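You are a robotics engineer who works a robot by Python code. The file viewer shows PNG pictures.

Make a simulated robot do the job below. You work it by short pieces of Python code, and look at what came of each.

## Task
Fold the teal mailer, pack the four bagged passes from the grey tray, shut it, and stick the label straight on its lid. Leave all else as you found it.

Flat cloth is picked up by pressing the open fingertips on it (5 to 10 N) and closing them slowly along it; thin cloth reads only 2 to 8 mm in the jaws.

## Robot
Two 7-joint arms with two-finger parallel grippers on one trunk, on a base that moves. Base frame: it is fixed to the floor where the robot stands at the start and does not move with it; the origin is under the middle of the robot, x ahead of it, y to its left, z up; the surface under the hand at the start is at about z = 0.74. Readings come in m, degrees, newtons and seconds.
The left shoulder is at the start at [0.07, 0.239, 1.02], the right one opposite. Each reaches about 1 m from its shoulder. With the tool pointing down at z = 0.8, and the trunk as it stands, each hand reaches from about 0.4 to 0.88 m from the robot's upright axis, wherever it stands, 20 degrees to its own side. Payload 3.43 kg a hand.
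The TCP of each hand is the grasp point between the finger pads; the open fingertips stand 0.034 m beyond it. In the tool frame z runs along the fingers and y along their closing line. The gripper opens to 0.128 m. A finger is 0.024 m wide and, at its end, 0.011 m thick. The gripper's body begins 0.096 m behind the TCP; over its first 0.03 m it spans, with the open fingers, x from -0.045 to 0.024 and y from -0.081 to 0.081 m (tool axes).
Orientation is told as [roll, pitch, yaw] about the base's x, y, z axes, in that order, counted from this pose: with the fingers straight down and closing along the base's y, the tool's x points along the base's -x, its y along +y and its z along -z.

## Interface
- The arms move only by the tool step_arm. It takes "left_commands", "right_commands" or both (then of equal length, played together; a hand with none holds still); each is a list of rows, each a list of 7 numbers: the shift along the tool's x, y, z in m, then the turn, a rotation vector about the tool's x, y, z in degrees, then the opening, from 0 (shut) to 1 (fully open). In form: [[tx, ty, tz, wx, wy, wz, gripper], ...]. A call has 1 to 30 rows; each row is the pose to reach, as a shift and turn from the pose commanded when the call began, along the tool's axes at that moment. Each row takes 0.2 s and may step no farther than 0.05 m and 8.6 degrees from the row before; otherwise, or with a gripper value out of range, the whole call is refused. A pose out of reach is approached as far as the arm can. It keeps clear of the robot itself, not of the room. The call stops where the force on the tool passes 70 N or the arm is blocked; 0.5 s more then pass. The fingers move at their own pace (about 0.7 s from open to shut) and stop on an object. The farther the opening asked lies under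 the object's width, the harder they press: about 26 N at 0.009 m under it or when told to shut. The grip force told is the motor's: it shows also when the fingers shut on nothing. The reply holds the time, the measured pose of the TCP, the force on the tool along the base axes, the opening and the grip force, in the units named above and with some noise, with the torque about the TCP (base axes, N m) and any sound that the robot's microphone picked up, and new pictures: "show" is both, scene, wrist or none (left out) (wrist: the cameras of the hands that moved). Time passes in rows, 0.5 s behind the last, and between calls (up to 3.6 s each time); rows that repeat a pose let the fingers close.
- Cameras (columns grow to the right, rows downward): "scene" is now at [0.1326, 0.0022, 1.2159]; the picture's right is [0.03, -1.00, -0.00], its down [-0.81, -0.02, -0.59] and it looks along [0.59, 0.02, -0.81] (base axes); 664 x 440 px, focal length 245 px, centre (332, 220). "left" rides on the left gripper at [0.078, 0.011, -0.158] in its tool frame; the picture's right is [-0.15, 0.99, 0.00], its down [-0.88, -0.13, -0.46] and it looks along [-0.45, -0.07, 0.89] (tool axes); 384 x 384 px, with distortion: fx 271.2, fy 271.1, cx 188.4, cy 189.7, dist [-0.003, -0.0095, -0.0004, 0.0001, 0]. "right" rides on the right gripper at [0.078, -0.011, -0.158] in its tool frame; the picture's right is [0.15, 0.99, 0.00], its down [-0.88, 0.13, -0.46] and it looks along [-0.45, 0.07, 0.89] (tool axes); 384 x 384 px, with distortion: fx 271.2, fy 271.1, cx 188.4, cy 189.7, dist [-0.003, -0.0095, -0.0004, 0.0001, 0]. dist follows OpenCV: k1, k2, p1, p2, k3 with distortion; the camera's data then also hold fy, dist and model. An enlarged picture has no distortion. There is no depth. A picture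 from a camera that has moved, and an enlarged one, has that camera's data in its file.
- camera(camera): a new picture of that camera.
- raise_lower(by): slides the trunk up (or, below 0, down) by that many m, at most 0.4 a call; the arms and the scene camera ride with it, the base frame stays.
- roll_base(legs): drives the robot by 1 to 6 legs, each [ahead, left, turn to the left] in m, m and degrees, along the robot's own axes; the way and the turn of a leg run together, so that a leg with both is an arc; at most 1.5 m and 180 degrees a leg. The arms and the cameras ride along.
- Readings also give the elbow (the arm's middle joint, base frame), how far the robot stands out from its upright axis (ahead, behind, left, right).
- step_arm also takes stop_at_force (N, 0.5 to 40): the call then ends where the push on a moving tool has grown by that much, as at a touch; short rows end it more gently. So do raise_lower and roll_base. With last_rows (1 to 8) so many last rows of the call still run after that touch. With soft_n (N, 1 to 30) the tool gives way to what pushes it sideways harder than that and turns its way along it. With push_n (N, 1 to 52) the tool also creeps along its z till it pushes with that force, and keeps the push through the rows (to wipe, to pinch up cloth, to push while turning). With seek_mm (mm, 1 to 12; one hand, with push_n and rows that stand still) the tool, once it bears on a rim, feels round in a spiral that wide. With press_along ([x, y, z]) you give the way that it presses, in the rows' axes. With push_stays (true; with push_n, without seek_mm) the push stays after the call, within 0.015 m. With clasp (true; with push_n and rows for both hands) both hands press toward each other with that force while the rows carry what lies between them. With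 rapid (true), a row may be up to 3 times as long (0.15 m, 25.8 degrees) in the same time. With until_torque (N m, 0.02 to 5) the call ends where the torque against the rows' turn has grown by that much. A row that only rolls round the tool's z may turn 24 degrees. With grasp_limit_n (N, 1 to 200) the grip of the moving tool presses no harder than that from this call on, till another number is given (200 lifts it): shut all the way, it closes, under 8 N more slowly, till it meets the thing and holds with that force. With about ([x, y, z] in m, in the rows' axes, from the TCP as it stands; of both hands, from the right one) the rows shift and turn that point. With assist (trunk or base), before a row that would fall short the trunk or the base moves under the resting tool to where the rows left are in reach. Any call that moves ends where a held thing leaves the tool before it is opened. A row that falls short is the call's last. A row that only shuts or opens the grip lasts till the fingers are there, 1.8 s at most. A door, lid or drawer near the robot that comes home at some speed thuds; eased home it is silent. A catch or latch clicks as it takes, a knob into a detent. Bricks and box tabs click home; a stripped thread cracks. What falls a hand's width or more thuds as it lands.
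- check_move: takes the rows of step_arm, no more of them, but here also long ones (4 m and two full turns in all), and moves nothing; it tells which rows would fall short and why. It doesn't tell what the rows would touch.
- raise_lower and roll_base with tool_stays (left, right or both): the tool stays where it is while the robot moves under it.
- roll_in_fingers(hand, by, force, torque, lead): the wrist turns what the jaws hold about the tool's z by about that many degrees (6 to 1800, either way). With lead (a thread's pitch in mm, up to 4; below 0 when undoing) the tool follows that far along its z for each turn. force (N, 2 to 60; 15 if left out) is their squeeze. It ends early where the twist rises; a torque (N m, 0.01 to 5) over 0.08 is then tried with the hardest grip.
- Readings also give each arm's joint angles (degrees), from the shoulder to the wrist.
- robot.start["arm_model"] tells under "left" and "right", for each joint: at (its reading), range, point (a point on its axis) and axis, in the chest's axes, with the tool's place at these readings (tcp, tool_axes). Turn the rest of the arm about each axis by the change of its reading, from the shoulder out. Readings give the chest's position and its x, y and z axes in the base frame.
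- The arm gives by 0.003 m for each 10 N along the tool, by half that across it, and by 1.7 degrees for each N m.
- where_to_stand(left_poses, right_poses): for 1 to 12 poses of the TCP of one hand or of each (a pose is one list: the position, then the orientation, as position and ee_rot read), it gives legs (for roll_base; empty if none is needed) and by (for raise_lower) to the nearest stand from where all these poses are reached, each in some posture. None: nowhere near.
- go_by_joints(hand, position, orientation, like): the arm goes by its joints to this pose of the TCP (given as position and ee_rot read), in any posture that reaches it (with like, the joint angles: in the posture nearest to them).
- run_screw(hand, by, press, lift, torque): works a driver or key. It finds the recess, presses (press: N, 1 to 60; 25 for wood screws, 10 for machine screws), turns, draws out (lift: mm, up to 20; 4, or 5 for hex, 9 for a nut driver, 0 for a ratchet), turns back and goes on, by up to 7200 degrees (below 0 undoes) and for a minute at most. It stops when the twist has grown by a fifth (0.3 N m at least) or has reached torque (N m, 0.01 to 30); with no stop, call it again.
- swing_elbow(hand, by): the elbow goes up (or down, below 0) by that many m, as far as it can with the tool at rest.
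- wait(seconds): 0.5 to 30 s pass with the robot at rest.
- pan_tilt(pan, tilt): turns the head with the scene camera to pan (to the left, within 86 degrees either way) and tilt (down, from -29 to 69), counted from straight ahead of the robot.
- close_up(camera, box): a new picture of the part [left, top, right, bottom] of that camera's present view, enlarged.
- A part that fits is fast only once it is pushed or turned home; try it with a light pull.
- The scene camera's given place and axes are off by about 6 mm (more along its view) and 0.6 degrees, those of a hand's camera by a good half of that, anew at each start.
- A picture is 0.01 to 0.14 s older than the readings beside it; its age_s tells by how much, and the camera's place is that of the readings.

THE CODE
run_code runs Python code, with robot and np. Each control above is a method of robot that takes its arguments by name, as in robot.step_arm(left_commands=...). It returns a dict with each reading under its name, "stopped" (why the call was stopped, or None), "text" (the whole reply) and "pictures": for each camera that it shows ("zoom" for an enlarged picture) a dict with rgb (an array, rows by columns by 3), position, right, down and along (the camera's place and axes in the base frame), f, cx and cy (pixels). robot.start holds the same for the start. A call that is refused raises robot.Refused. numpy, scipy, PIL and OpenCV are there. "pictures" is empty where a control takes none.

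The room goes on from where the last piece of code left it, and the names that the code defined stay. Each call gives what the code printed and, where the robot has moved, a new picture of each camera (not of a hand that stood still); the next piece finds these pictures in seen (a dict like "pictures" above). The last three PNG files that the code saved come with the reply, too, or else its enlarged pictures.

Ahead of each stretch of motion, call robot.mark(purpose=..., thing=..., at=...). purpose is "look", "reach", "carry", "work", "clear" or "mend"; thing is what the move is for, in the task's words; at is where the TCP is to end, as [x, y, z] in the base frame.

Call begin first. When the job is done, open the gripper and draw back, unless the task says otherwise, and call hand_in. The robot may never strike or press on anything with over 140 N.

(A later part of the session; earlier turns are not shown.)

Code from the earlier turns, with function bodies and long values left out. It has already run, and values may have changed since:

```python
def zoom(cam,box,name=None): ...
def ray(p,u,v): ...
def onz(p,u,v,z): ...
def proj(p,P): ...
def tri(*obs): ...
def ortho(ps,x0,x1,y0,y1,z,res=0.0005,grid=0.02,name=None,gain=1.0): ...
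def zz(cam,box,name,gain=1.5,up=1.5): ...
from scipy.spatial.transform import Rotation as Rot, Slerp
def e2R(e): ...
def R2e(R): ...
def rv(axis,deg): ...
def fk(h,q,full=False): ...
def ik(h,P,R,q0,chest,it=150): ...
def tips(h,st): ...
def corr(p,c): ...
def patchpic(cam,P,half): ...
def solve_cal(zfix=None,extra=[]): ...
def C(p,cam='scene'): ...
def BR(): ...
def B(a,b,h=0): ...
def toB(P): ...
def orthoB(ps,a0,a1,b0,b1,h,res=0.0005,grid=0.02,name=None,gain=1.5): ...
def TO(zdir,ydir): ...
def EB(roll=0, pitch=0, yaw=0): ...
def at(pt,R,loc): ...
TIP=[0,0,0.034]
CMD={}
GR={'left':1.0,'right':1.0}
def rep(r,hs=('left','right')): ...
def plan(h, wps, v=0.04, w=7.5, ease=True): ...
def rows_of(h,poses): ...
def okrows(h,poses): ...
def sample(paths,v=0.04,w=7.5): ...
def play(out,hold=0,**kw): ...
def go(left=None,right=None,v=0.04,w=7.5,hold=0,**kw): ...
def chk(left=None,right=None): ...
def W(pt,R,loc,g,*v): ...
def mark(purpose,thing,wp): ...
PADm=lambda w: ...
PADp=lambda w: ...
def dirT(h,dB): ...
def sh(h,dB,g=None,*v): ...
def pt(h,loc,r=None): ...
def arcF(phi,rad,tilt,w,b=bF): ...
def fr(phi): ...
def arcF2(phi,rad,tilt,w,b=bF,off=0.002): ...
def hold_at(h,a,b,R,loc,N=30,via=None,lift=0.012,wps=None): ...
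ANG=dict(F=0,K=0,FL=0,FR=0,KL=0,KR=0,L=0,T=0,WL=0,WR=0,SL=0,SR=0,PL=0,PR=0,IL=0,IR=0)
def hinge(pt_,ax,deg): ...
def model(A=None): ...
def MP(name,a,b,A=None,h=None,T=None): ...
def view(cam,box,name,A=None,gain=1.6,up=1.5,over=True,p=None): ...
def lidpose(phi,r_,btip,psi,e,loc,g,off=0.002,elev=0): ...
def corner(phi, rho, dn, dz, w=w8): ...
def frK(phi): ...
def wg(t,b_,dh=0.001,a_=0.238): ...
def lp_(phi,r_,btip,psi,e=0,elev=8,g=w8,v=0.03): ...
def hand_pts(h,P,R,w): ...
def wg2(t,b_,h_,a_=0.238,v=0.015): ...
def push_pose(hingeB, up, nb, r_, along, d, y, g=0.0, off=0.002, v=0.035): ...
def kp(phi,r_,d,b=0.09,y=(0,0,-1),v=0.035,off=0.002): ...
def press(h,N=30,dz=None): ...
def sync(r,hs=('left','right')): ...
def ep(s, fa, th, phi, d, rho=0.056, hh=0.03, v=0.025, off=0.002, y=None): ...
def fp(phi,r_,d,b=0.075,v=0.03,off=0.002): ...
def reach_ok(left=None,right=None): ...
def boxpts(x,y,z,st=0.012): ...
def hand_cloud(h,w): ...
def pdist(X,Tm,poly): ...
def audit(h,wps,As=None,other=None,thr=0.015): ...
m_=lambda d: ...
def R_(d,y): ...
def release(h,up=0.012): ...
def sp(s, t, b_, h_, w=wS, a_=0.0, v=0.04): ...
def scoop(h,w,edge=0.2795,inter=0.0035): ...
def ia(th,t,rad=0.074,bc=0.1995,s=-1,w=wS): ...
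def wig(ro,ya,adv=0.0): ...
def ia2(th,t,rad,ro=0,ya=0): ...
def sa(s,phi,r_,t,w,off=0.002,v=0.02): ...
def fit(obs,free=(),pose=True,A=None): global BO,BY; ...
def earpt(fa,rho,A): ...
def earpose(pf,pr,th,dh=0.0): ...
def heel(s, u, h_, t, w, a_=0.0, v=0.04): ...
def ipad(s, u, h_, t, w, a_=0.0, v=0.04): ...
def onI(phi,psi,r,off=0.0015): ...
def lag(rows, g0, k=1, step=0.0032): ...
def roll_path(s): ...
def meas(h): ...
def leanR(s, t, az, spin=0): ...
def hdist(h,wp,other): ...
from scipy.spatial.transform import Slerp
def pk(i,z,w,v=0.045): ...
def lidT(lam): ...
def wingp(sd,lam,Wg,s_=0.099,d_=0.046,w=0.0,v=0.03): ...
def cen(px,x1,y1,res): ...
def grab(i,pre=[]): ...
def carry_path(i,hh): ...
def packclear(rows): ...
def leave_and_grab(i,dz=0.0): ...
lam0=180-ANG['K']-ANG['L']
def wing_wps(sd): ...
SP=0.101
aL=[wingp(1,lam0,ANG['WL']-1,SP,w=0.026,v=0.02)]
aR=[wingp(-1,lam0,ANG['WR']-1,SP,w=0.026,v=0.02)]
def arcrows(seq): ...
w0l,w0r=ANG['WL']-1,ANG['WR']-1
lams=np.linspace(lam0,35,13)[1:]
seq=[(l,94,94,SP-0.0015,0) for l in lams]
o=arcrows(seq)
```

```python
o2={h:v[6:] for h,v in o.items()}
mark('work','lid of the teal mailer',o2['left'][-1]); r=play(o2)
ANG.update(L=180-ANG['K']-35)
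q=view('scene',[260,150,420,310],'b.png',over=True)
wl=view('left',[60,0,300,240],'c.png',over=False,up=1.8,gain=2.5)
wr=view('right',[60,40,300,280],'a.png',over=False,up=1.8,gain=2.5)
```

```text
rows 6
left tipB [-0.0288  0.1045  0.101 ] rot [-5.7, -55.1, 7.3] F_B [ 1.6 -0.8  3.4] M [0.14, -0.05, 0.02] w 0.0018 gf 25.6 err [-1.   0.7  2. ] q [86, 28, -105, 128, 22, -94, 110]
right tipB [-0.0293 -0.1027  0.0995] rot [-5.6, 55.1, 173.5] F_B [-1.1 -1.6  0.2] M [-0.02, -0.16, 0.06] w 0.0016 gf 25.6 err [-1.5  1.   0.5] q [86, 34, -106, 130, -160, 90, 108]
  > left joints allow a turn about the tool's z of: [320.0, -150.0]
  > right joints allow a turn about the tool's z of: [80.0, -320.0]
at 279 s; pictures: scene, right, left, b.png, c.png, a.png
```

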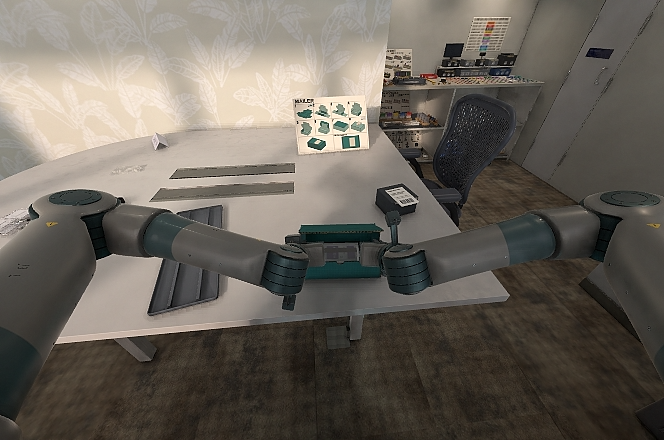

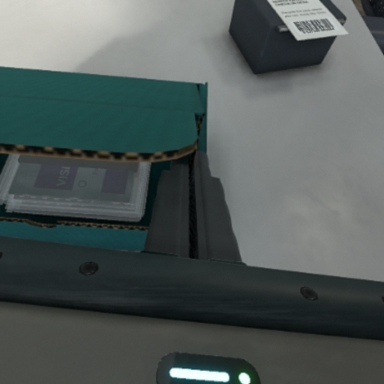

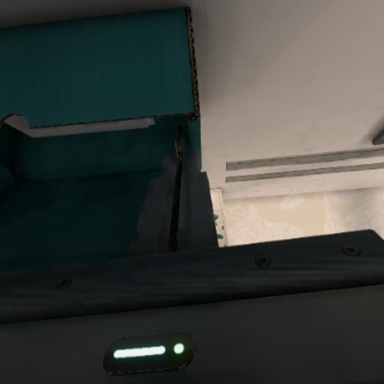

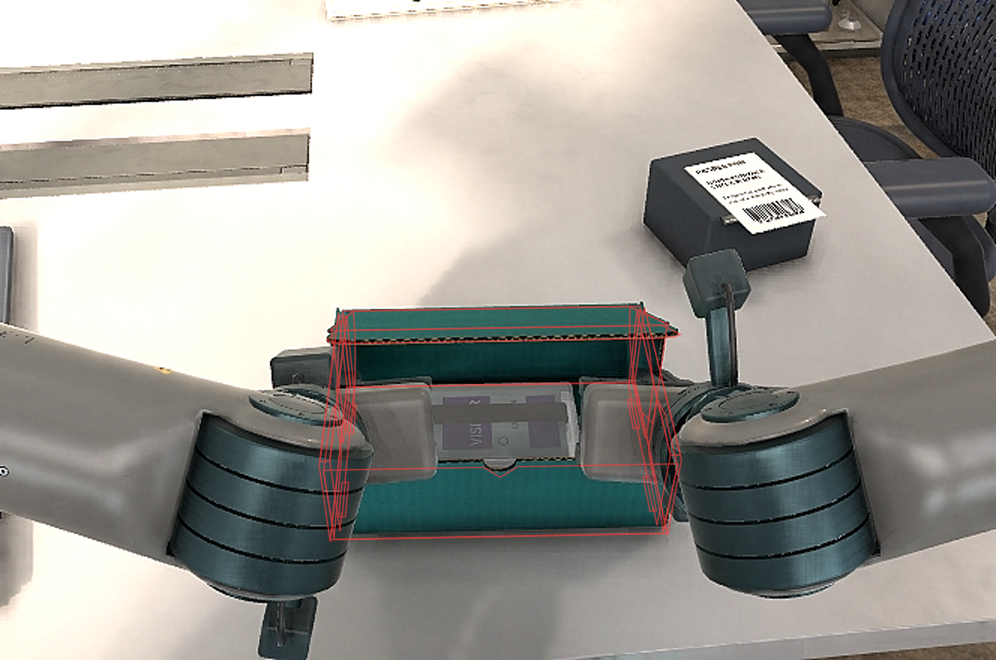

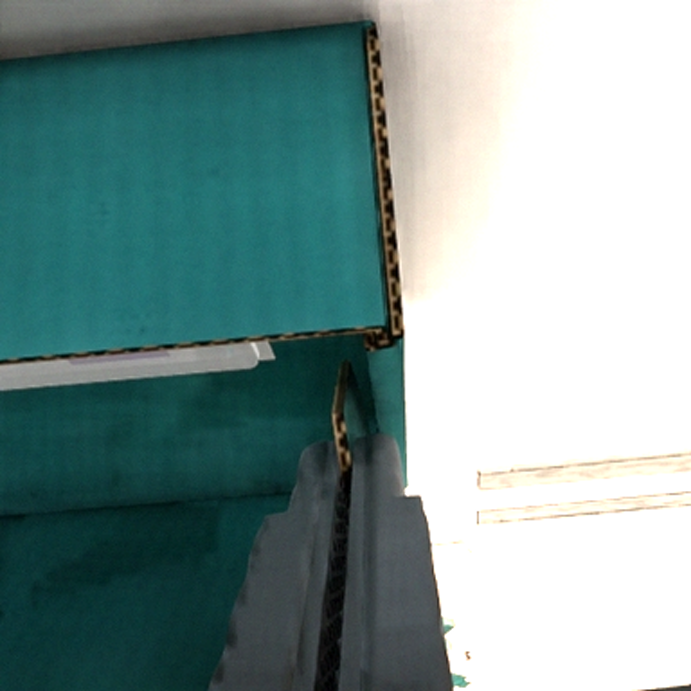

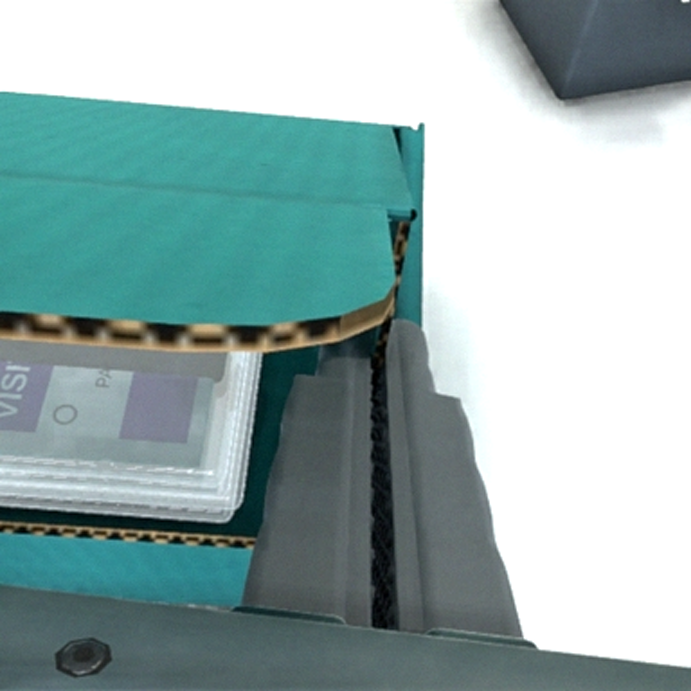

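```python
ANG.update(K=90,L=55)
obs=[(wl,'F',-.155,.1155,383,330),(wl,'base',-.0765,.1185,372,25),(wl,'SL',-.078,.197,397,335),(wr,'L',.304,-.107,414,212),(wr,'SR',.078,-.197,421,125),(wr,'L',.155,-.107,394,126),
(q,'K',.155,.1155,338,309),(q,'K',.155,-.1155,640,303),(q,'L',.304,-.107,679,331),(q,'L',.304,.107,329,335),(q,'F',-.155,.011,483,460),(q,'F',-.155,-.011,516,459)]
fit(obs,free=['F','K','L'])
lam=180-ANG['K']-ANG['L']; print('lam',lam)
def flapp(lam,T,r_=0.045,b_=0.06,w=0.0,cam=1,v=0.03,gam=90):
    o,es,ed=lidT(lam); t=np.radians(T); ef=es*np.cos(t)+ed*np.sin(t); P=o+es*0.149+ef*r_+np.array([0,b_,0]); g=np.radians(gam)
    z=np.array([0,-1.,0])*np.sin(g)-ef*np.cos(g); x=cam*(ef*np.sin(g)-np.array([0,1.,0])*np.cos(g))
    return W(B(*P),TO(z,np.cross(z,x)),TIP,w,v)
for cam in(1,-1):
    print('cam',cam); audit('left',[flapp(38,0,b_=0.125,w=0.03,cam=cam)]+[flapp(38,T,cam=cam) for T in(0,30,60,88)],[dict(L=180-ANG['K']-38,T=T,WL=88,WR=88) for T in(0,0,30,60,88)])
def holdR(a_=-0.02,h_=0.081,lean=25,pitch=45,u=0.1145,w=0.0,v=0.03):
    R=EB(roll=0,pitch=-pitch,yaw=180); R=BR()@rv([1,0,0],lean)@BR().T@R
    c=[[x,y,0.034] for x in(-.012,.012) for y in(-.011,.011)]; c=sorted(c,key=lambda l:(R@np.array(l))[2])
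    lowedge=[l for l in c if l[0]==c[0][0]]; inner=max(lowedge,key=lambda l:(R@np.array(l))[1])
    dh=(0.120-u)*np.tan(np.radians(lean))
    return W(B(a_,-u,h_+dh),R,inner,w,v),inner
print(R2e(CMD['right'][1]),R2e(holdR()[0][1]),holdR()[1])
for lean,pitch in[(25,45),(25,30),(30,20)]:
    print(lean,pitch); audit('right',[holdR(lean=lean,pitch=pitch)[0]]*5,[dict(L=180-ANG['K']-l,T=T,WL=88,WR=88) for l,T in((45,0),(36,0),(36,30),(36,60),(20,100))],thr=0.02)
```

```text
BO [ 0.4973 -0.021   0.7398] BY 0.27 {'F': 86.2, 'K': 91.6, 'L': 53.4} res [-1.  -0.6 -1.  -2.7 -1.   1.  -3.   3.3  3.2 -3.6 -2.6 -0.1  5.7  0.7
  0.8  1.9 -8.9 -7.2  1.7 -5.7  1.3 -0.9  1.8 -0.5]
lam 34.90997796901975
cam 1
[ 32  26 -11  93 116 -79  68] e0.000 elbz 0.80 tip [-0.079  0.125  0.199] bodyh 0.120 
[ 33  22 -16  95 112 -73  70] e0.000 elbz 0.79 tip [-0.079  0.06   0.199] bodyh 0.120  f-T:0
[ 30  22 -15  96 111 -74  38] e0.000 elbz 0.78 tip [-0.088  0.06   0.177] bodyh 0.107  f-T:0
[ 29  22 -15  93 111 -74   5] e0.000 elbz 0.77 tip [-0.085  0.06   0.154] bodyh 0.085  f-T:0
[ 30  21 -16  89 112 -75 -27] e0.000 elbz 0.77 tip [-0.072  0.06   0.137] bodyh 0.036  f-T:0 f-WL:3
cam -1
[ 103   43 -142   93 -138  -61  167] e0.000 elbz 1.16 tip [-0.079  0.125  0.199] bodyh 0.127 
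[ 102   38 -139   95 -133  -55  163] e0.000 elbz 1.16 tip [-0.079  0.06   0.199] bodyh 0.127  f-T:0
[  96   41 -132   96 -139  -51  135] e0.000 elbz 1.13 tip [-0.088  0.06   0.177] bodyh 0.110  f-T:0
[  91   41 -129   93 -143  -51  107] e0.000 elbz 1.10 tip [-0.085  0.06   0.154] bodyh 0.077  f-T:0
[  89   40 -127   89 -144  -53   79] e0.000 elbz 1.08 tip [-0.072  0.06   0.137] bodyh 0.060  f-T:0 f-WL:3
[ -5.68918124  54.80116622 173.36263904] [-33.40319873  39.85570743 157.35943221] [-0.012, -0.011, 0.034]
25 45
[  52   45  -60  123 -147   69   81] e0.000 elbz 0.93 tip [-0.012 -0.128  0.087] bodyh 0.114  f-FR:10 f-WR:5 f-SR:1 f-PR:1 f-IR:4
[  52   45  -60  123 -147   69   81] e0.000 elbz 0.93 tip [-0.012 -0.128  0.087] bodyh 0.114  BODY-T:12 f-FR:10 f-WR:5 f-SR:1 f-PR:1 f-IR:4
[  52   45  -60  123 -147   69   81] e0.000 elbz 0.93 tip [-0.012 -0.128  0.087] bodyh 0.114  BODY-T:12 f-FR:10 f-WR:5 f-SR:1 f-PR:1 f-IR:4
[  52   45  -60  123 -147   69   81] e0.000 elbz 0.93 tip [-0.012 -0.128  0.087] bodyh 0.114  f-FR:10 f-WR:5 f-SR:1 f-PR:1 f-IR:4
[  52   45  -60  123 -147   69   81] e0.000 elbz 0.93 tip [-0.012 -0.128  0.087] bodyh 0.114  f-L:16 f-FR:10 f-WR:6 f-SR:1 f-PR:1 f-IR:4
25 30
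[  71   48  -77  114 -121   61   75] e0.000 elbz 1.02 tip [-0.01  -0.127  0.084] bodyh 0.139  BODY-T:16 f-FR:10 f-WR:5 f-SR:1 f-PR:1 f-IR:4
[  71   48  -76  114 -121   61   75] e0.000 elbz 1.02 tip [-0.01  -0.127  0.084] bodyh 0.139  BODY-T:10 f-FR:10 f-WR:5 f-SR:1 f-PR:1 f-IR:4
[  71   48  -76  114 -121   61   75] e0.000 elbz 1.02 tip [-0.01  -0.127  0.084] bodyh 0.139  f-FR:10 f-WR:5 f-SR:1 f-PR:1 f-IR:4
[  71   48  -76  114 -121   61   75] e0.000 elbz 1.02 tip [-0.01  -0.127  0.084] bodyh 0.139  f-FR:10 f-WR:5 f-SR:1 f-PR:1 f-IR:4
[  71   48  -76  114 -121   61   75] e0.000 elbz 1.02 tip [-0.01  -0.127  0.084] bodyh 0.139  f-L:16 f-FR:10 f-WR:6 f-SR:1 f-PR:1 f-IR:4
30 20
[  74   48  -78  105 -102   58   62] e0.000 elbz 1.03 tip [-0.009 -0.126  0.082] bodyh 0.142  f-FR:10 f-WR:5 f-SR:2 f-PR:2 f-IR:5
[  74   48  -78  105 -102   58   62] e0.000 elbz 1.03 tip [-0.009 -0.126  0.082] bodyh 0.142  f-FR:10 f-WR:5 f-SR:2 f-PR:2 f-IR:5
[  74   48  -78  105 -102   58   62] e0.000 elbz 1.03 tip [-0.009 -0.126  0.082] bodyh 0.142  f-FR:10 f-WR:5 f-SR:2 f-PR:2 f-IR:5
[  74   48  -78  105 -102   58   62] e0.000 elbz 1.03 tip [-0.009 -0.126  0.082] bodyh 0.142  f-FR:10 f-WR:5 f-SR:2 f-PR:2 f-IR:5
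[  74   48  -78  105 -102   58   62] e0.000 elbz 1.03 tip [-0.009 -0.126  0.082] bodyh 0.142  f-L:17 f-FR:10 f-WR:6 f-SR:2 f-PR:2 f-IR:5
at 279 s; pictures: none, as the robot has not moved
```

```python
def along(h,ds,db,g,v=0.03,R=None):
    o,es,ed=lidT(35); P,R0_=CMD[h]; tip=P+R0_@TIP+BR()@(es*ds+np.array([0,db,0])); return W(tip,R0_ if R is None else R,TIP,g,v)
def mix(Ra,Rb,f): return Slerp([0,1],Rot.from_matrix(np.array([Ra,Rb])))(f).as_matrix()
HP=dict(lean=27,pitch=35); hR,hloc=holdR(h_=0.0845,v=0.012,**HP)
GRsave=dict(GR); GR['left']=GR['right']=0.018/0.128
pre=flapp(39,0,0.05,b_=0.125,w=0.04)
pL=[along('left',0.043,0,0.018,0.022),along('left',0.05,0.045,0.018,0.025,mix(CMD['left'][1],pre[1],0.1)),W(B(-0.075,0.16,0.17),mix(CMD['left'][1],pre[1],0.6),TIP,0.04),pre]
pR=[along('right',0.043,0,0.018,0.022),along('right',0.045,-0.035,0.012,0.02,mix(CMD['right'][1],hR[1],0.3)),holdR(a_=-0.025,h_=0.102,u=0.122,**HP)[0],hR]
o=sample({'left':pL}); oR=sample({'right':pR}); print(len(o['left']),len(oR['right']))
o['right']=oR['right']+[oR['right'][-1]]*(len(o['left'])-len(oR['right']))
GR.update(GRsave)
for A in(dict(WL=88,WR=88),dict(WL=88,WR=88,L=45)):
    T,G=model(A)
    for h in o:
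        m={}
        for p,r_,g_ in o[h][2:]:
            f,b=hand_cloud(h,g_*0.128); Y=toB(p+np.vstack([f,b])@r_.T)
            for n in('F','L','T','WL','WR','PL','PR'): m[n]=min(m.get(n,1),pdist(Y,T[n],G[n]))
        print(h,{k:int(v*1000) for k,v in m.items()})
audit('left',[(p,r_,g_*0.128) for p,r_,g_ in o['left'][::3]],dict(WL=88,WR=88))
reach_ok(left=[(p,r_,g_*0.128) for p,r_,g_ in o['left']],right=[(p,r_,g_*0.128) for p,r_,g_ in o['right']])
```

```text
19 10
left {'F': 38, 'L': 32, 'T': 23, 'WL': 16, 'WR': 212, 'PL': 38, 'PR': 218}
right {'F': 35, 'L': 27, 'T': 14, 'WL': 198, 'WR': 5, 'PL': 204, 'PR': 5}
left {'F': 38, 'L': 43, 'T': 23, 'WL': 17, 'WR': 212, 'PL': 38, 'PR': 218}
right {'F': 35, 'L': 36, 'T': 19, 'WL': 199, 'WR': 5, 'PL': 204, 'PR': 5}
[  76   29  -93  131   20 -101  101] e0.000 elbz 1.01 tip [-0.058  0.104  0.114] bodyh 0.129  f-WL:5
[ 75  41 -85 137  30 -90 100] e0.000 elbz 1.02 tip [-0.076  0.149  0.127] bodyh 0.162 
[ 68  51 -69 132  49 -71  93] e0.000 elbz 1.01 tip [-0.077  0.16   0.139] bodyh 0.189 
[ 62  56 -60 122  77 -56  80] e0.000 elbz 1.00 tip [-0.075  0.163  0.157] bodyh 0.193 
[ 49  51 -40 110  99 -62  67] e0.000 elbz 0.94 tip [-0.076  0.159  0.173] bodyh 0.183 
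[ 38  39 -22 101 109 -72  66] e0.000 elbz 0.86 tip [-0.078  0.146  0.189] bodyh 0.155 
[ 32  27 -11  94 116 -79  70] e0.000 elbz 0.80 tip [-0.08   0.125  0.205] bodyh 0.126 
every row is in reach
at 279 s; pictures: scene
```

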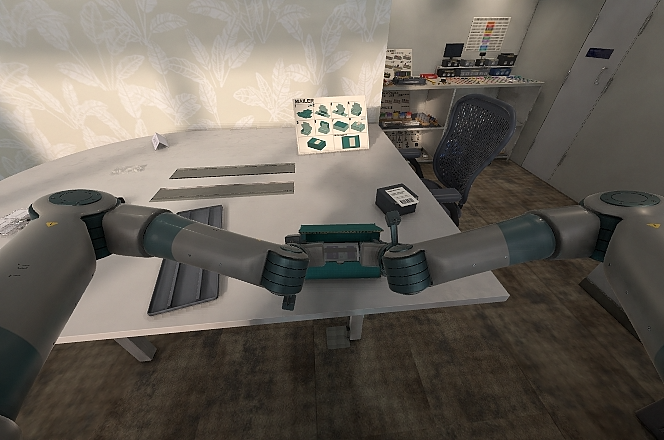

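```python
op={h:[(*CMD[h],0.018/0.128)]*2 for h in o}
rows={'left':lag(op['left']+o['left'],0,k=0),'right':lag(op['right']+o['right'],0,k=0)}
rows['right']=[(p,r_,g_ if g_*0.128>0.003 else 0.0) for p,r_,g_ in rows['right']]
print([round(g*0.128,4) for _,_,g in rows['right']])
mark('reach','tuck flap of the teal mailer',pre); r=play(rows); print(r['left_elbow'],r['right_elbow'],pt('right',hloc))
ANG.update(WL=88,WR=88)
q=view('scene',[270,180,410,300],'b.png',over=True)
wl=view('left',[0,0,384,384],'c.png',over=True,up=1.8,gain=1.8)
wr=view('right',[60,40,300,280],'a.png',over=True,up=1.8,gain=2.2)
```

```text
[0.018, 0.018, 0.018, 0.018, 0.018, 0.0139, 0.0139, 0.0078, 0.0045, 0.0, 0.0, 0.0, 0.0, 0.0, 0.0, 0.0, 0.0, 0.0, 0.0, 0.0, 0.0]
rows 21
left tipB [-0.0821  0.1262  0.2043] rot [-89.9, 38.8, 0.6] F_B [ 0.6  0.1 -0.4] M [-0.02, -0.03, 0.0] w 0.0392 gf 0.0 err [-1.8  1.2 -0.4] q [52, 51, -57, 95, 154, -52, 43]
right tipB [-0.011  -0.1285  0.0892] rot [-31.9, 30.9, 162.4] F_B [-0.2  0.3 -0.5] M [-0.01, 0.01, 0.0] w 0.0003 gf 20.2 err [-1.  -1.   0.7] q [86, 50, -99, 118, -130, 49, 92]
  > left joints allow a turn about the tool's z of: [250.0, -130.0]
  > right joints allow a turn about the tool's z of: [160.0, -310.0]
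[0.1233, 0.5544, 0.941] [0.1791, -0.5466, 1.0841] [-0.0207836  -0.11552865  0.08805721]
at 286 s; pictures: scene, right, left, b.png, c.png, a.png
```

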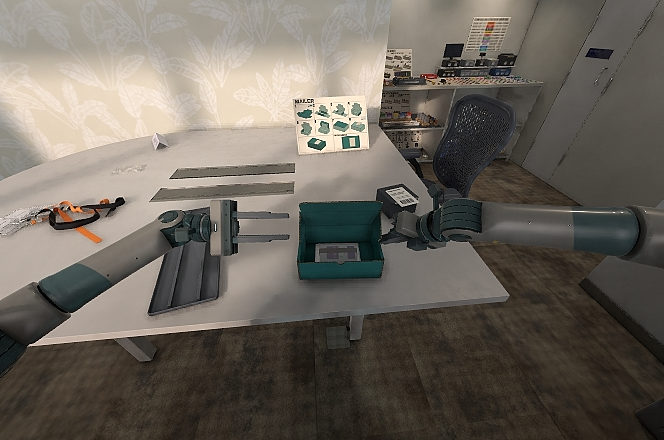

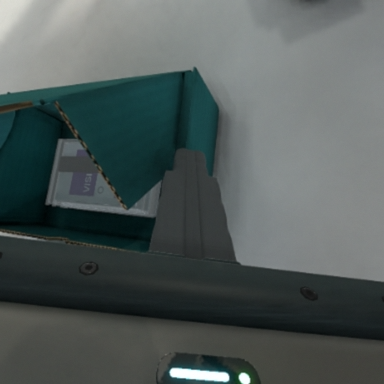

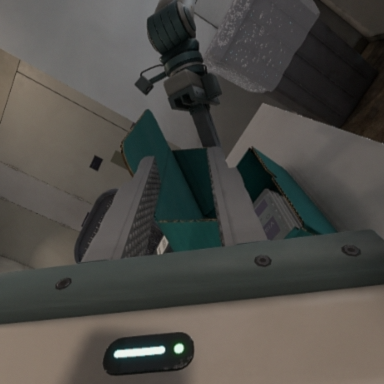

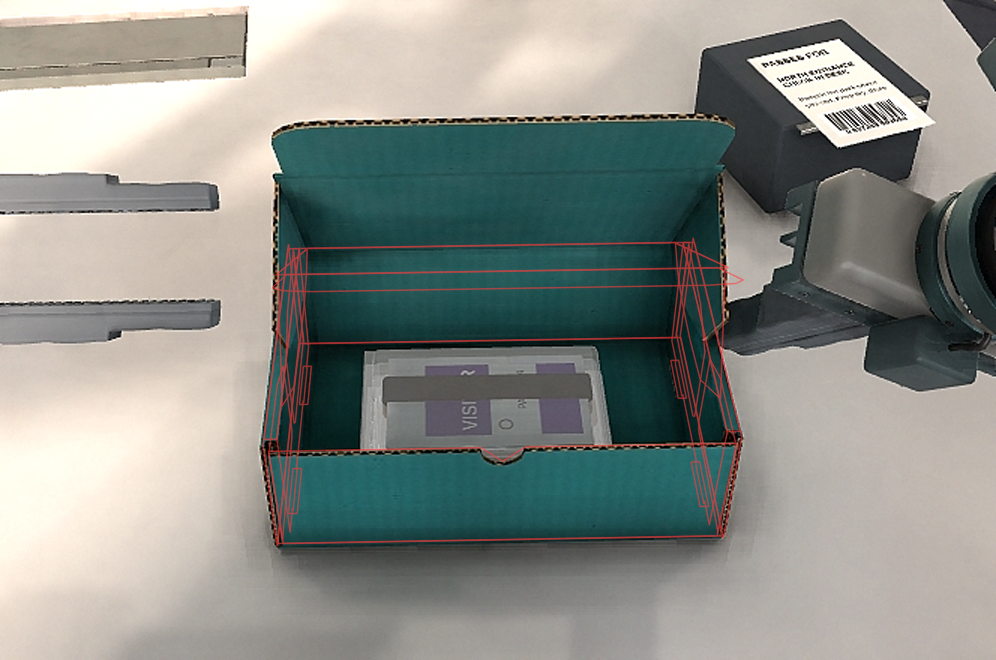

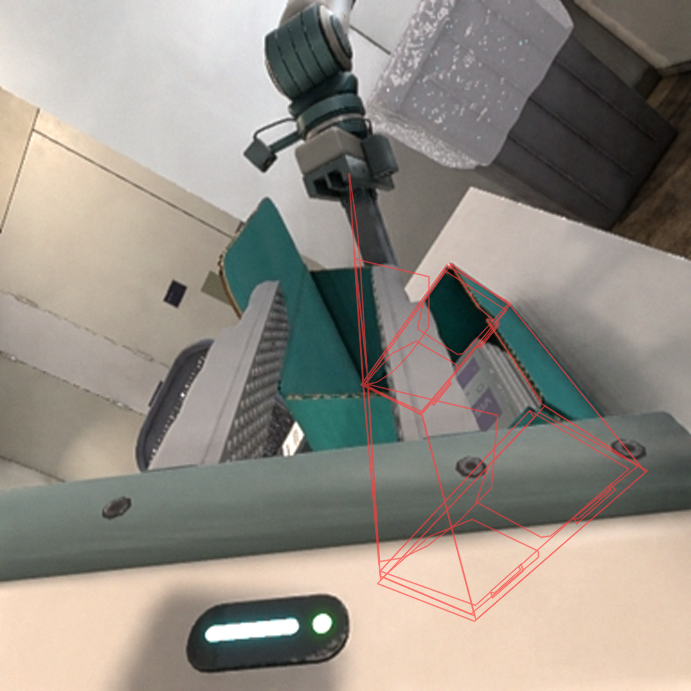

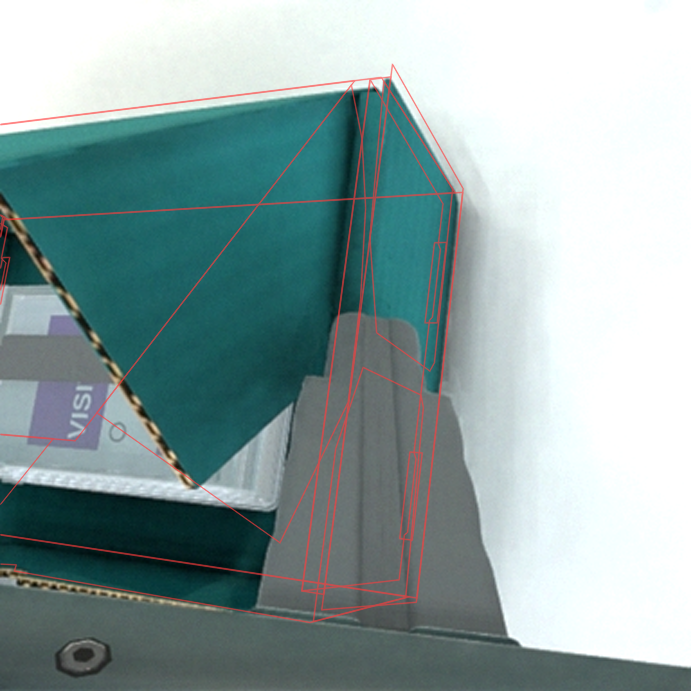

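```python
ANG.update(L=35)
q2=view('scene',[285,190,345,290],'a.png',over=False,gain=2)
q3=view('scene',[340,190,400,290],'c.png',over=False,gain=2)
obs=[(q,'L',.304,.107,274,175),(q,'L',.304,-.107,724,167),(q,'T',.376,.083,310,123),(q,'T',.376,-.083,697,115),(q,'F',-.155,.1155,271,453),(q,'F',-.155,-.1155,735,445),(q,'base',-.0765,.1185,279,545),(q,'base',-.0765,-.1185,724,537),
(wl,'L',.304,.107,281,398),(wr,'WR',.273,-.176,192,486),(wr,'K',.155,-.1155,380,90),(wr,'SR',.078,-.197,389,79),(wl,'F',-.155,-.1155,449,263)]
fit(obs,free=['F','K','L','T','WR']); lam=180-ANG['K']-ANG['L']; print(lam)
q=view('scene',[270,180,410,300],'b.png',over=True)
```

```text
BO [ 0.4941 -0.0204  0.7398] BY 0.09 {'F': 88.0, 'K': 90.5, 'L': 35.4, 'T': 0.2, 'WR': 85.9} res [ 0.3 -2.3 -0.1 -0.4 -0.8 -1.5  3.3  1.3 -4.4 -1.4  0.6 -0.2 -3.6  2.8
 -1.7  4.2 -3.4 -6.4 -0.1  3.3 -0.7 -6.1  0.9 -3.4  1.4 -0.6]
54.015294335688814
at 286 s; pictures: a.png, c.png, b.png
```

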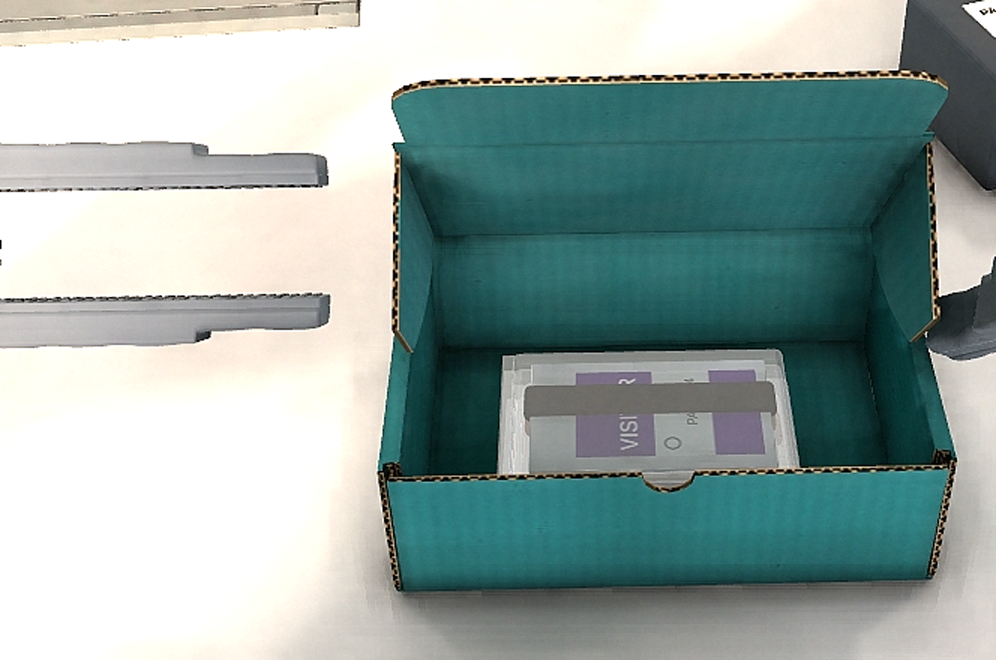

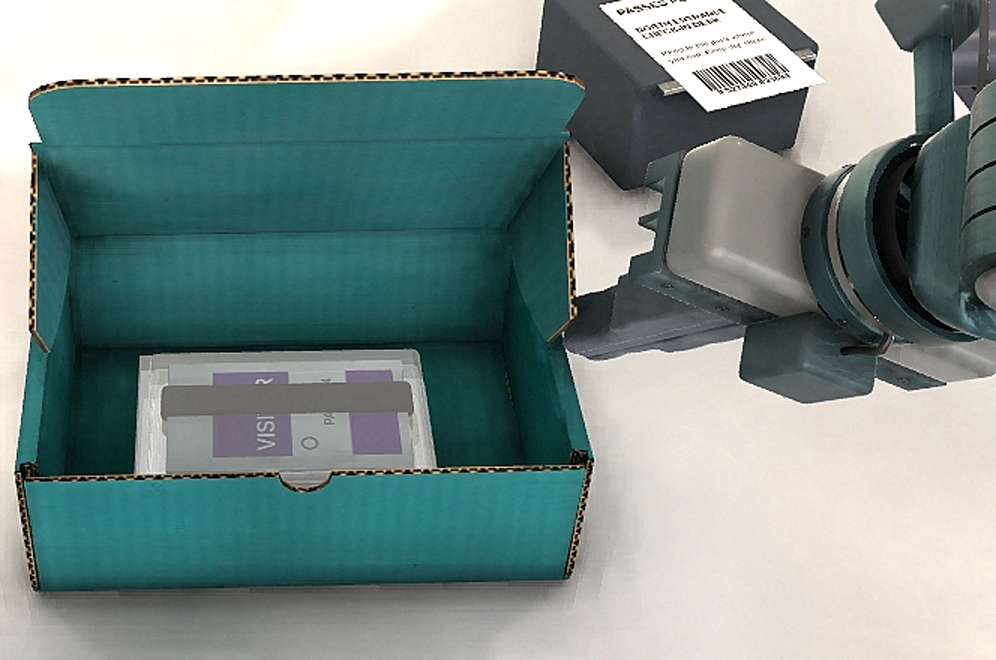

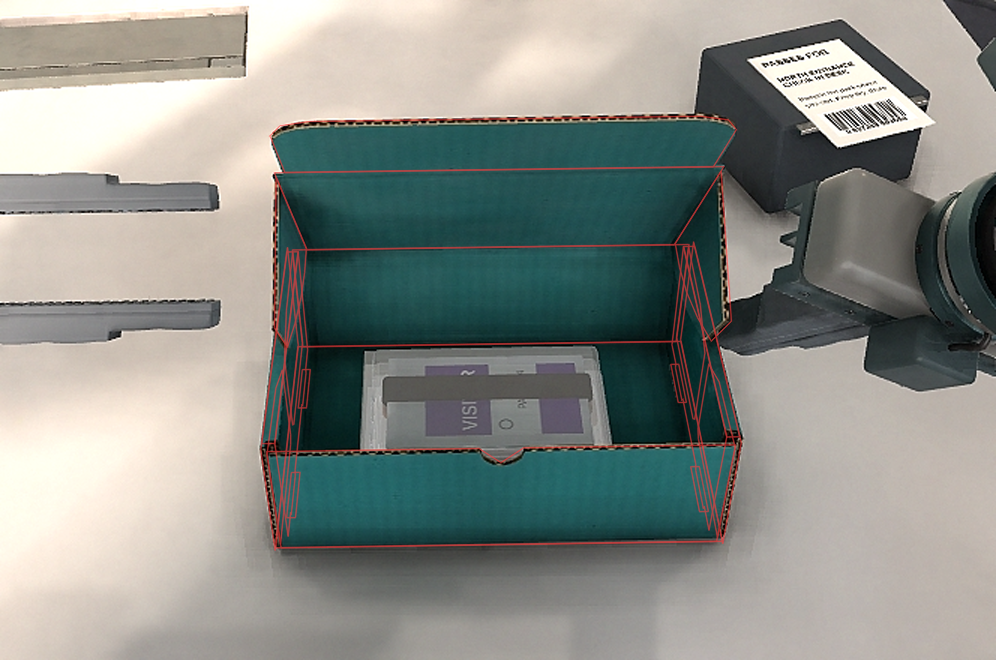

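```python
ANG.update(WL=86,WR=86); print(pt('right',hloc))
wp=sh('right',[0,0.0003,-0.005],None,0.005); mark('work','teal mailer',wp)
r=go(right=[wp],hold=4,push_n=24,push_stays=True,press_along=dirT('right',[0,0,-1])); print(pt('right',hloc))
pL=[flapp(lam-3,0,0.05,b_=0.124,w=0.034),flapp(lam,0,0.05,b_=0.112,w=0.03,v=0.015),flapp(lam,0,0.05,b_=0.06,w=0.03,v=0.025)]
o=sample({'left':pL}); o['left']=lag(o['left'],GR['left'],k=0)
audit('left',[(p,r_,g_*0.128) for p,r_,g_ in o['left']])
```

```text
[-0.01725654 -0.11619344  0.08805721]
rows 6
right tipB [-0.0087 -0.1269  0.082 ] rot [-33.4, 31.7, 161.7] F_B [-2.  -1.4 24.1] M [0.4, -0.19, 0.03] w 0.0003 gf 20.7 err [-2.7  0.5 -2.1] q [84, 50, -98, 118, -133, 47, 93]
  > right joints allow a turn about the tool's z of: [160.0, -310.0]
[-0.01847187 -0.11394276  0.08089612]
[ 36  26 -12  90 116 -79  77] e0.000 elbz 0.81 tip [-0.061  0.124  0.223] bodyh 0.145 
[ 38  26 -12  88 117 -80  82] e0.000 elbz 0.82 tip [-0.05   0.124  0.234] bodyh 0.157 
[ 40  25 -13  87 116 -79  85] e0.000 elbz 0.83 tip [-0.042  0.116  0.24 ] bodyh 0.162 
[ 40  24 -14  88 115 -78  86] e0.000 elbz 0.83 tip [-0.041  0.103  0.241] bodyh 0.162  f-T:14
[ 40  23 -15  89 114 -77  87] e0.000 elbz 0.83 tip [-0.041  0.084  0.241] bodyh 0.162  f-T:14
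[ 40  21 -17  89 112 -75  88] e0.000 elbz 0.82 tip [-0.041  0.06   0.241] bodyh 0.162  f-T:14
at 288 s; pictures: scene, right
```

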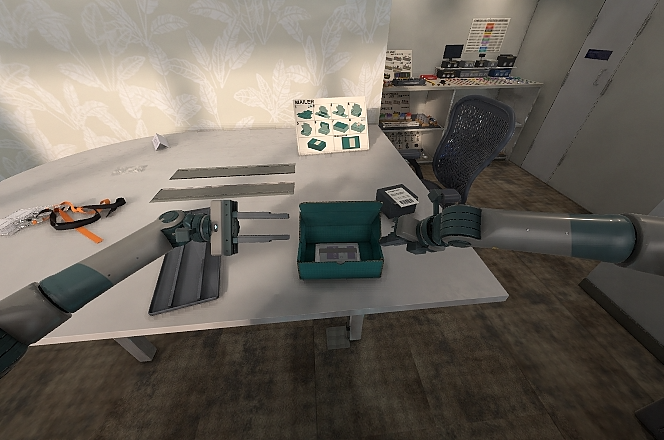

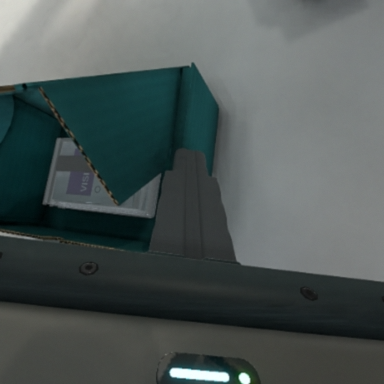

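```python
q=view('scene',[270,180,410,300],'b.png',over=True)
```

```text
at 288 s; pictures: b.png
```

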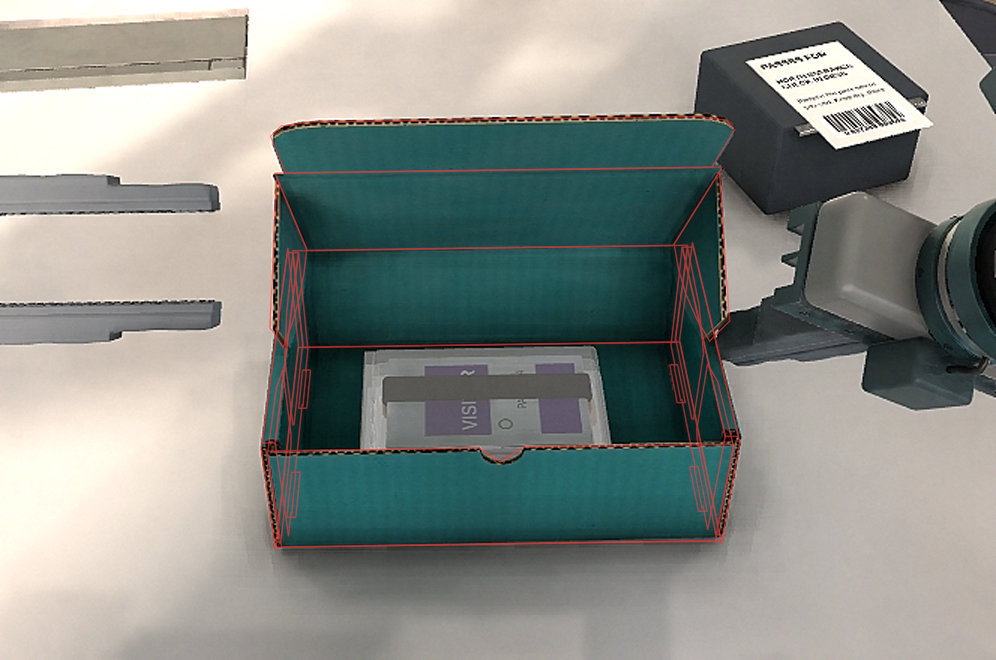

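```python
fold=[(*flapp(lam,0,0.05)[:2],0.0)]*2+[(*flapp(lam-2*f,86*f,0.05)[:2],0.0) for f in np.linspace(0,1,13)[1:]]
if reach_ok(left=pL+[(p,r_,0) for p,r_,g in fold[2::2]]):
    mark('reach','tuck flap of the teal mailer',pL[-1]); r=play(o); print(r['left_elbow'])
    e=np.linalg.norm(np.array(r['left_position'])-CMD['left'][0])
    if not r['stopped'] and e<0.005 and np.linalg.norm(r['left_wrist_force'])<3:
        mark('work','tuck flap of the teal mailer',fold[-1]); r=play({'left':fold}); rep(r,('right',)); print(r['left_elbow'])
        ANG.update(T=86,L=180-ANG['K']-(lam-2))
q=view('scene',[250,170,410,300],'b.png',over=True)
```

```text
every row is in reach
rows 6
left tipB [-0.0423  0.0586  0.2426] rot [-89.7, 54.0, 0.6] F_B [ 0.   0.5 -0.2] M [-0.02, 0.0, -0.02] w 0.0298 gf 0.0 err [-1.3 -1.4  2.2] q [55, 40, -52, 91, 143, -52, 70]
  > left joints allow a turn about the tool's z of: [260.0, -110.0]
[0.172, 0.4982, 0.9222]
rows 14
left tipB [-0.0583  0.0584  0.1698] rot [-89.8, -33.8, 0.2] F_B [-1.1 -2.9 -0.3] M [0.09, 0.21, -0.03] w 0.0024 gf 25.9 err [-1.1 -1.6  0.9] q [38, 31, -32, 90, 125, -62, -14]
  > left joints allow a turn about the tool's z of: [170.0, -210.0]
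right tipB [-0.0085 -0.1265  0.0821] rot [-33.5, 31.7, 161.8] F_B [-1.4 -1.2 22.1] M [0.52, -0.19, 0.05] w 0.0003 gf 20.5 err [-0.5 -0.2  8.9] q [84, 50, -98, 118, -133, 47, 93]
  > left joints allow a turn about the tool's z of: [170.0, -210.0]
[0.1342, 0.4466, 0.834]
at 294 s; pictures: scene, left, b.png
```

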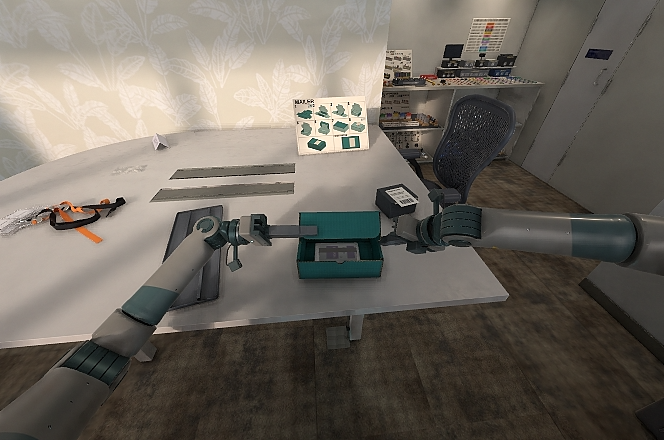

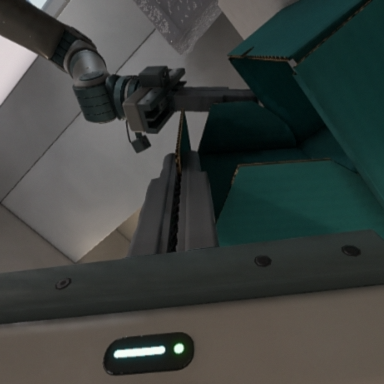

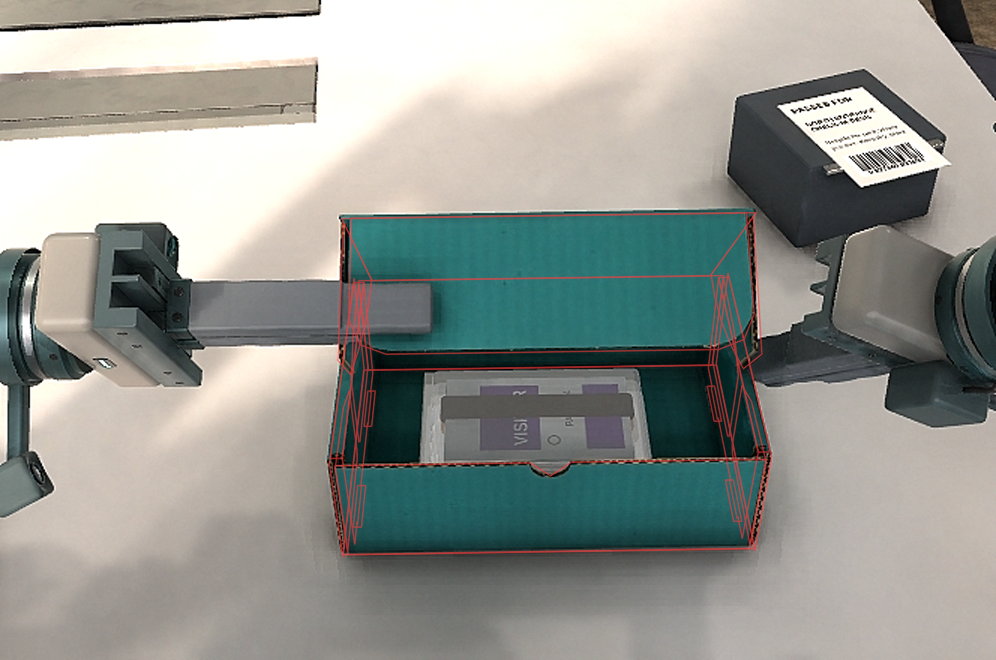

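```python
def straddle(lam,T,p=48,w=0.055,rc=0.0505,b_=0.005,off=0.0,v=0.012):
    o,es,ed=lidT(lam); t=np.radians(T); ef=es*np.cos(t)+ed*np.sin(t); nf=es*np.sin(t)-ed*np.cos(t)
    y=np.array([np.cos(np.radians(p)),0,np.sin(np.radians(p))])
    P=o+es*0.149+ef*rc+nf*(0.0015+0.0055*abs(nf@y)+off)+np.array([0,b_,0])
    return W(B(*P),EB(pitch=-p,yaw=-90),[0,-(w/2+0.0055),0.034],w,v)
def onlid(lam,p,w,sG=0.125,b_=0.005,off=0.0,v=0.012):
    o,es,ed=lidT(lam); P=o+es*sG-ed*(0.0015+off)+np.array([0,b_,0])
    return W(B(*P),EB(pitch=-p,yaw=-90),[0,w/2,0.034],w,v)
LA=lambda l,T: dict(L=180-ANG['K']-l,T=T,WL=88,WR=88)
lam=54
P,R=CMD['left']; o_,es,ed=lidT(52); t=np.radians(86); nf=BR()@(es*np.sin(t)-ed*np.cos(t)); print(nf,R[:,1])
st=straddle(lam,46,off=0.008,v=0.02)
tipo=P+R@TIP+nf*0.023
pL=[W(tipo,R,TIP,0.05,0.012),W(tipo+BR()@[0,0.062,0],R,TIP,0.05,0.035),W(B(-0.075,0.135,0.232),mix(R,st[1],0.3),TIP,0.05),W(B(-0.068,0.07,0.262),mix(R,st[1],0.7),TIP,0.055),straddle(lam,46,off=0.022,b_=0.015),st]
o=sample({'left':pL}); o['left']=lag(o['left'],0,k=0); print(len(o['left']))
audit('left',[(p,r_,g_*0.128) for p,r_,g_ in o['left'][3::2]],LA(lam,48),other=meas('right'),thr=0.02)
ph=[(54,48),(48,60),(44,75),(40,90),(35,103)]; p1=[straddle(*x) for x in ph]
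audit('left',p1,[LA(*x) for x in ph],other=meas('right'),thr=0.012)
reach_ok(left=pL+p1)
```

```text
[-0.55919228 -0.00083517  0.82903757] [ 0.55897096  0.00083484 -0.82918681]
27
[ 32  25 -12  91 115 -79  -6] e0.000 elbz 0.80 tip [-0.07   0.115  0.188] bodyh 0.104  f-T:17 f-WL:11 hands:224
[ 34  28 -14  92 115 -79  -7] e0.000 elbz 0.81 tip [-0.071  0.126  0.194] bodyh 0.118  hands:235
[ 42  36 -22  97 113 -76  -8] e0.000 elbz 0.86 tip [-0.074  0.13   0.211] bodyh 0.164  hands:237
[ 53  43 -35 102 110 -73  -8] e0.000 elbz 0.93 tip [-0.075  0.134  0.229] bodyh 0.217  hands:239
[ 63  47 -46 106 106 -70  -9] e0.000 elbz 0.99 tip [-0.075  0.133  0.239] bodyh 0.255  hands:235
[ 76  48 -60 110 100 -67  -6] e0.000 elbz 1.05 tip [-0.074  0.118  0.249] bodyh 0.294  hands:220
[ 87  45 -71 114  91 -67   0] e0.000 elbz 1.11 tip [-0.072  0.097  0.257] bodyh 0.327  hands:199
[ 96  40 -79 117  82 -70   6] e0.000 elbz 1.15 tip [-0.069  0.077  0.262] bodyh 0.338  hands:179
[102  34 -86 119  75 -74  12] e0.000 elbz 1.19 tip [-0.064  0.061  0.262] bodyh 0.331  hands:163
[107  27 -94 120  67 -79  14] e0.000 elbz 1.23 tip [-0.053  0.047  0.262] bodyh 0.320  hands:152
[ 111   20 -100  119   61  -84   16] e0.000 elbz 1.25 tip [-0.041  0.032  0.262] bodyh 0.307  hands:142
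[ 112   15 -103  118   59  -85   17] e0.000 elbz 1.26 tip [-0.036  0.015  0.259] bodyh 0.298  hands:124
[ 110   14 -104  118   56  -86   19] e0.000 elbz 1.25 tip [-0.039  0.005  0.236] bodyh 0.274  f-T:1 hands:105
[ 108   13 -106  120   53  -87   23] e0.000 elbz 1.23 tip [-0.052  0.005  0.209] bodyh 0.248  f-T:1 hands:99
[ 105   13 -107  121   50  -88   24] e0.000 elbz 1.21 tip [-0.054  0.005  0.184] bodyh 0.223  f-T:1 hands:93
[ 101   13 -107  120   47  -89   23] e0.000 elbz 1.18 tip [-0.05   0.005  0.162] bodyh 0.201  f-L:9 f-T:1 hands:84
[  98   13 -107  119   44  -89   22] e0.000 elbz 1.16 tip [-0.046  0.005  0.144] bodyh 0.183  f-L:10 f-T:1 hands:75
every row is in reach
at 294 s; pictures: scene
```

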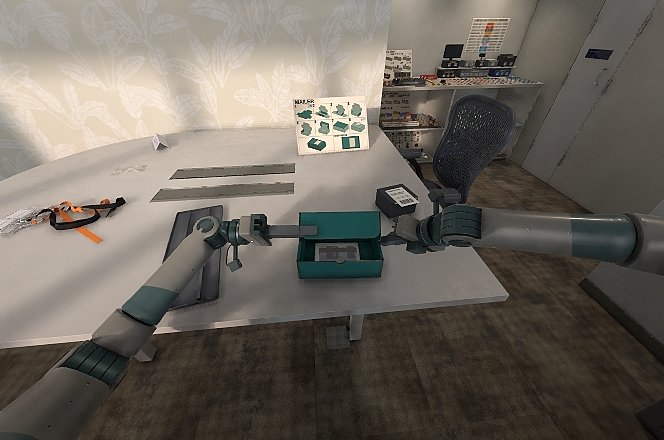

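```python
o=sample({'left':pL}); o['left']=lag(o['left'],0,k=1); print([round(g*0.128,3) for _,_,g in o['left']])
mark('reach','tuck flap of the teal mailer',st); r=play(o); rep(r,('right',))
ANG.update(LA(54,48))
q=view('scene',[250,170,410,300],'b.png',over=True)
wl=view('left',[0,0,384,384],'c.png',over=True,up=1.8,gain=1.8)
wr=view('right',[0,0,300,300],'a.png',over=True,up=1.8,gain=2.2)
```

```text
[0.0, 0.022, 0.044, 0.05, 0.05, 0.05, 0.05, 0.05, 0.05, 0.05, 0.05, 0.05, 0.05, 0.05, 0.05, 0.05, 0.053, 0.053, 0.053, 0.053, 0.053, 0.053, 0.053, 0.053, 0.053, 0.053, 0.053, 0.053]
rows 28
left tipB [-0.0383  0.0052  0.2463] rot [47.9, 0.2, -89.9] F_B [ 0.4 -0.3  0.6] M [0.0, 0.03, 0.0] w 0.0531 gf 0.1 err [-0.4  0.1  0.8] q [95, 15, -86, 118, 50, -102, 7]
  > left joints allow a turn about the tool's z of: [220.0, -180.0]
right tipB [-0.0068 -0.1273  0.0807] rot [-33.8, 31.7, 161.7] F_B [-1.7 -0.4 24.9] M [0.48, -0.22, 0.02] w 0.0003 gf 20.3 err [ 1.2 -1.1  7.4] q [84, 50, -98, 118, -133, 47, 93]
  > left joints allow a turn about the tool's z of: [220.0, -180.0]
at 300 s; pictures: scene, left, b.png, c.png, a.png
```

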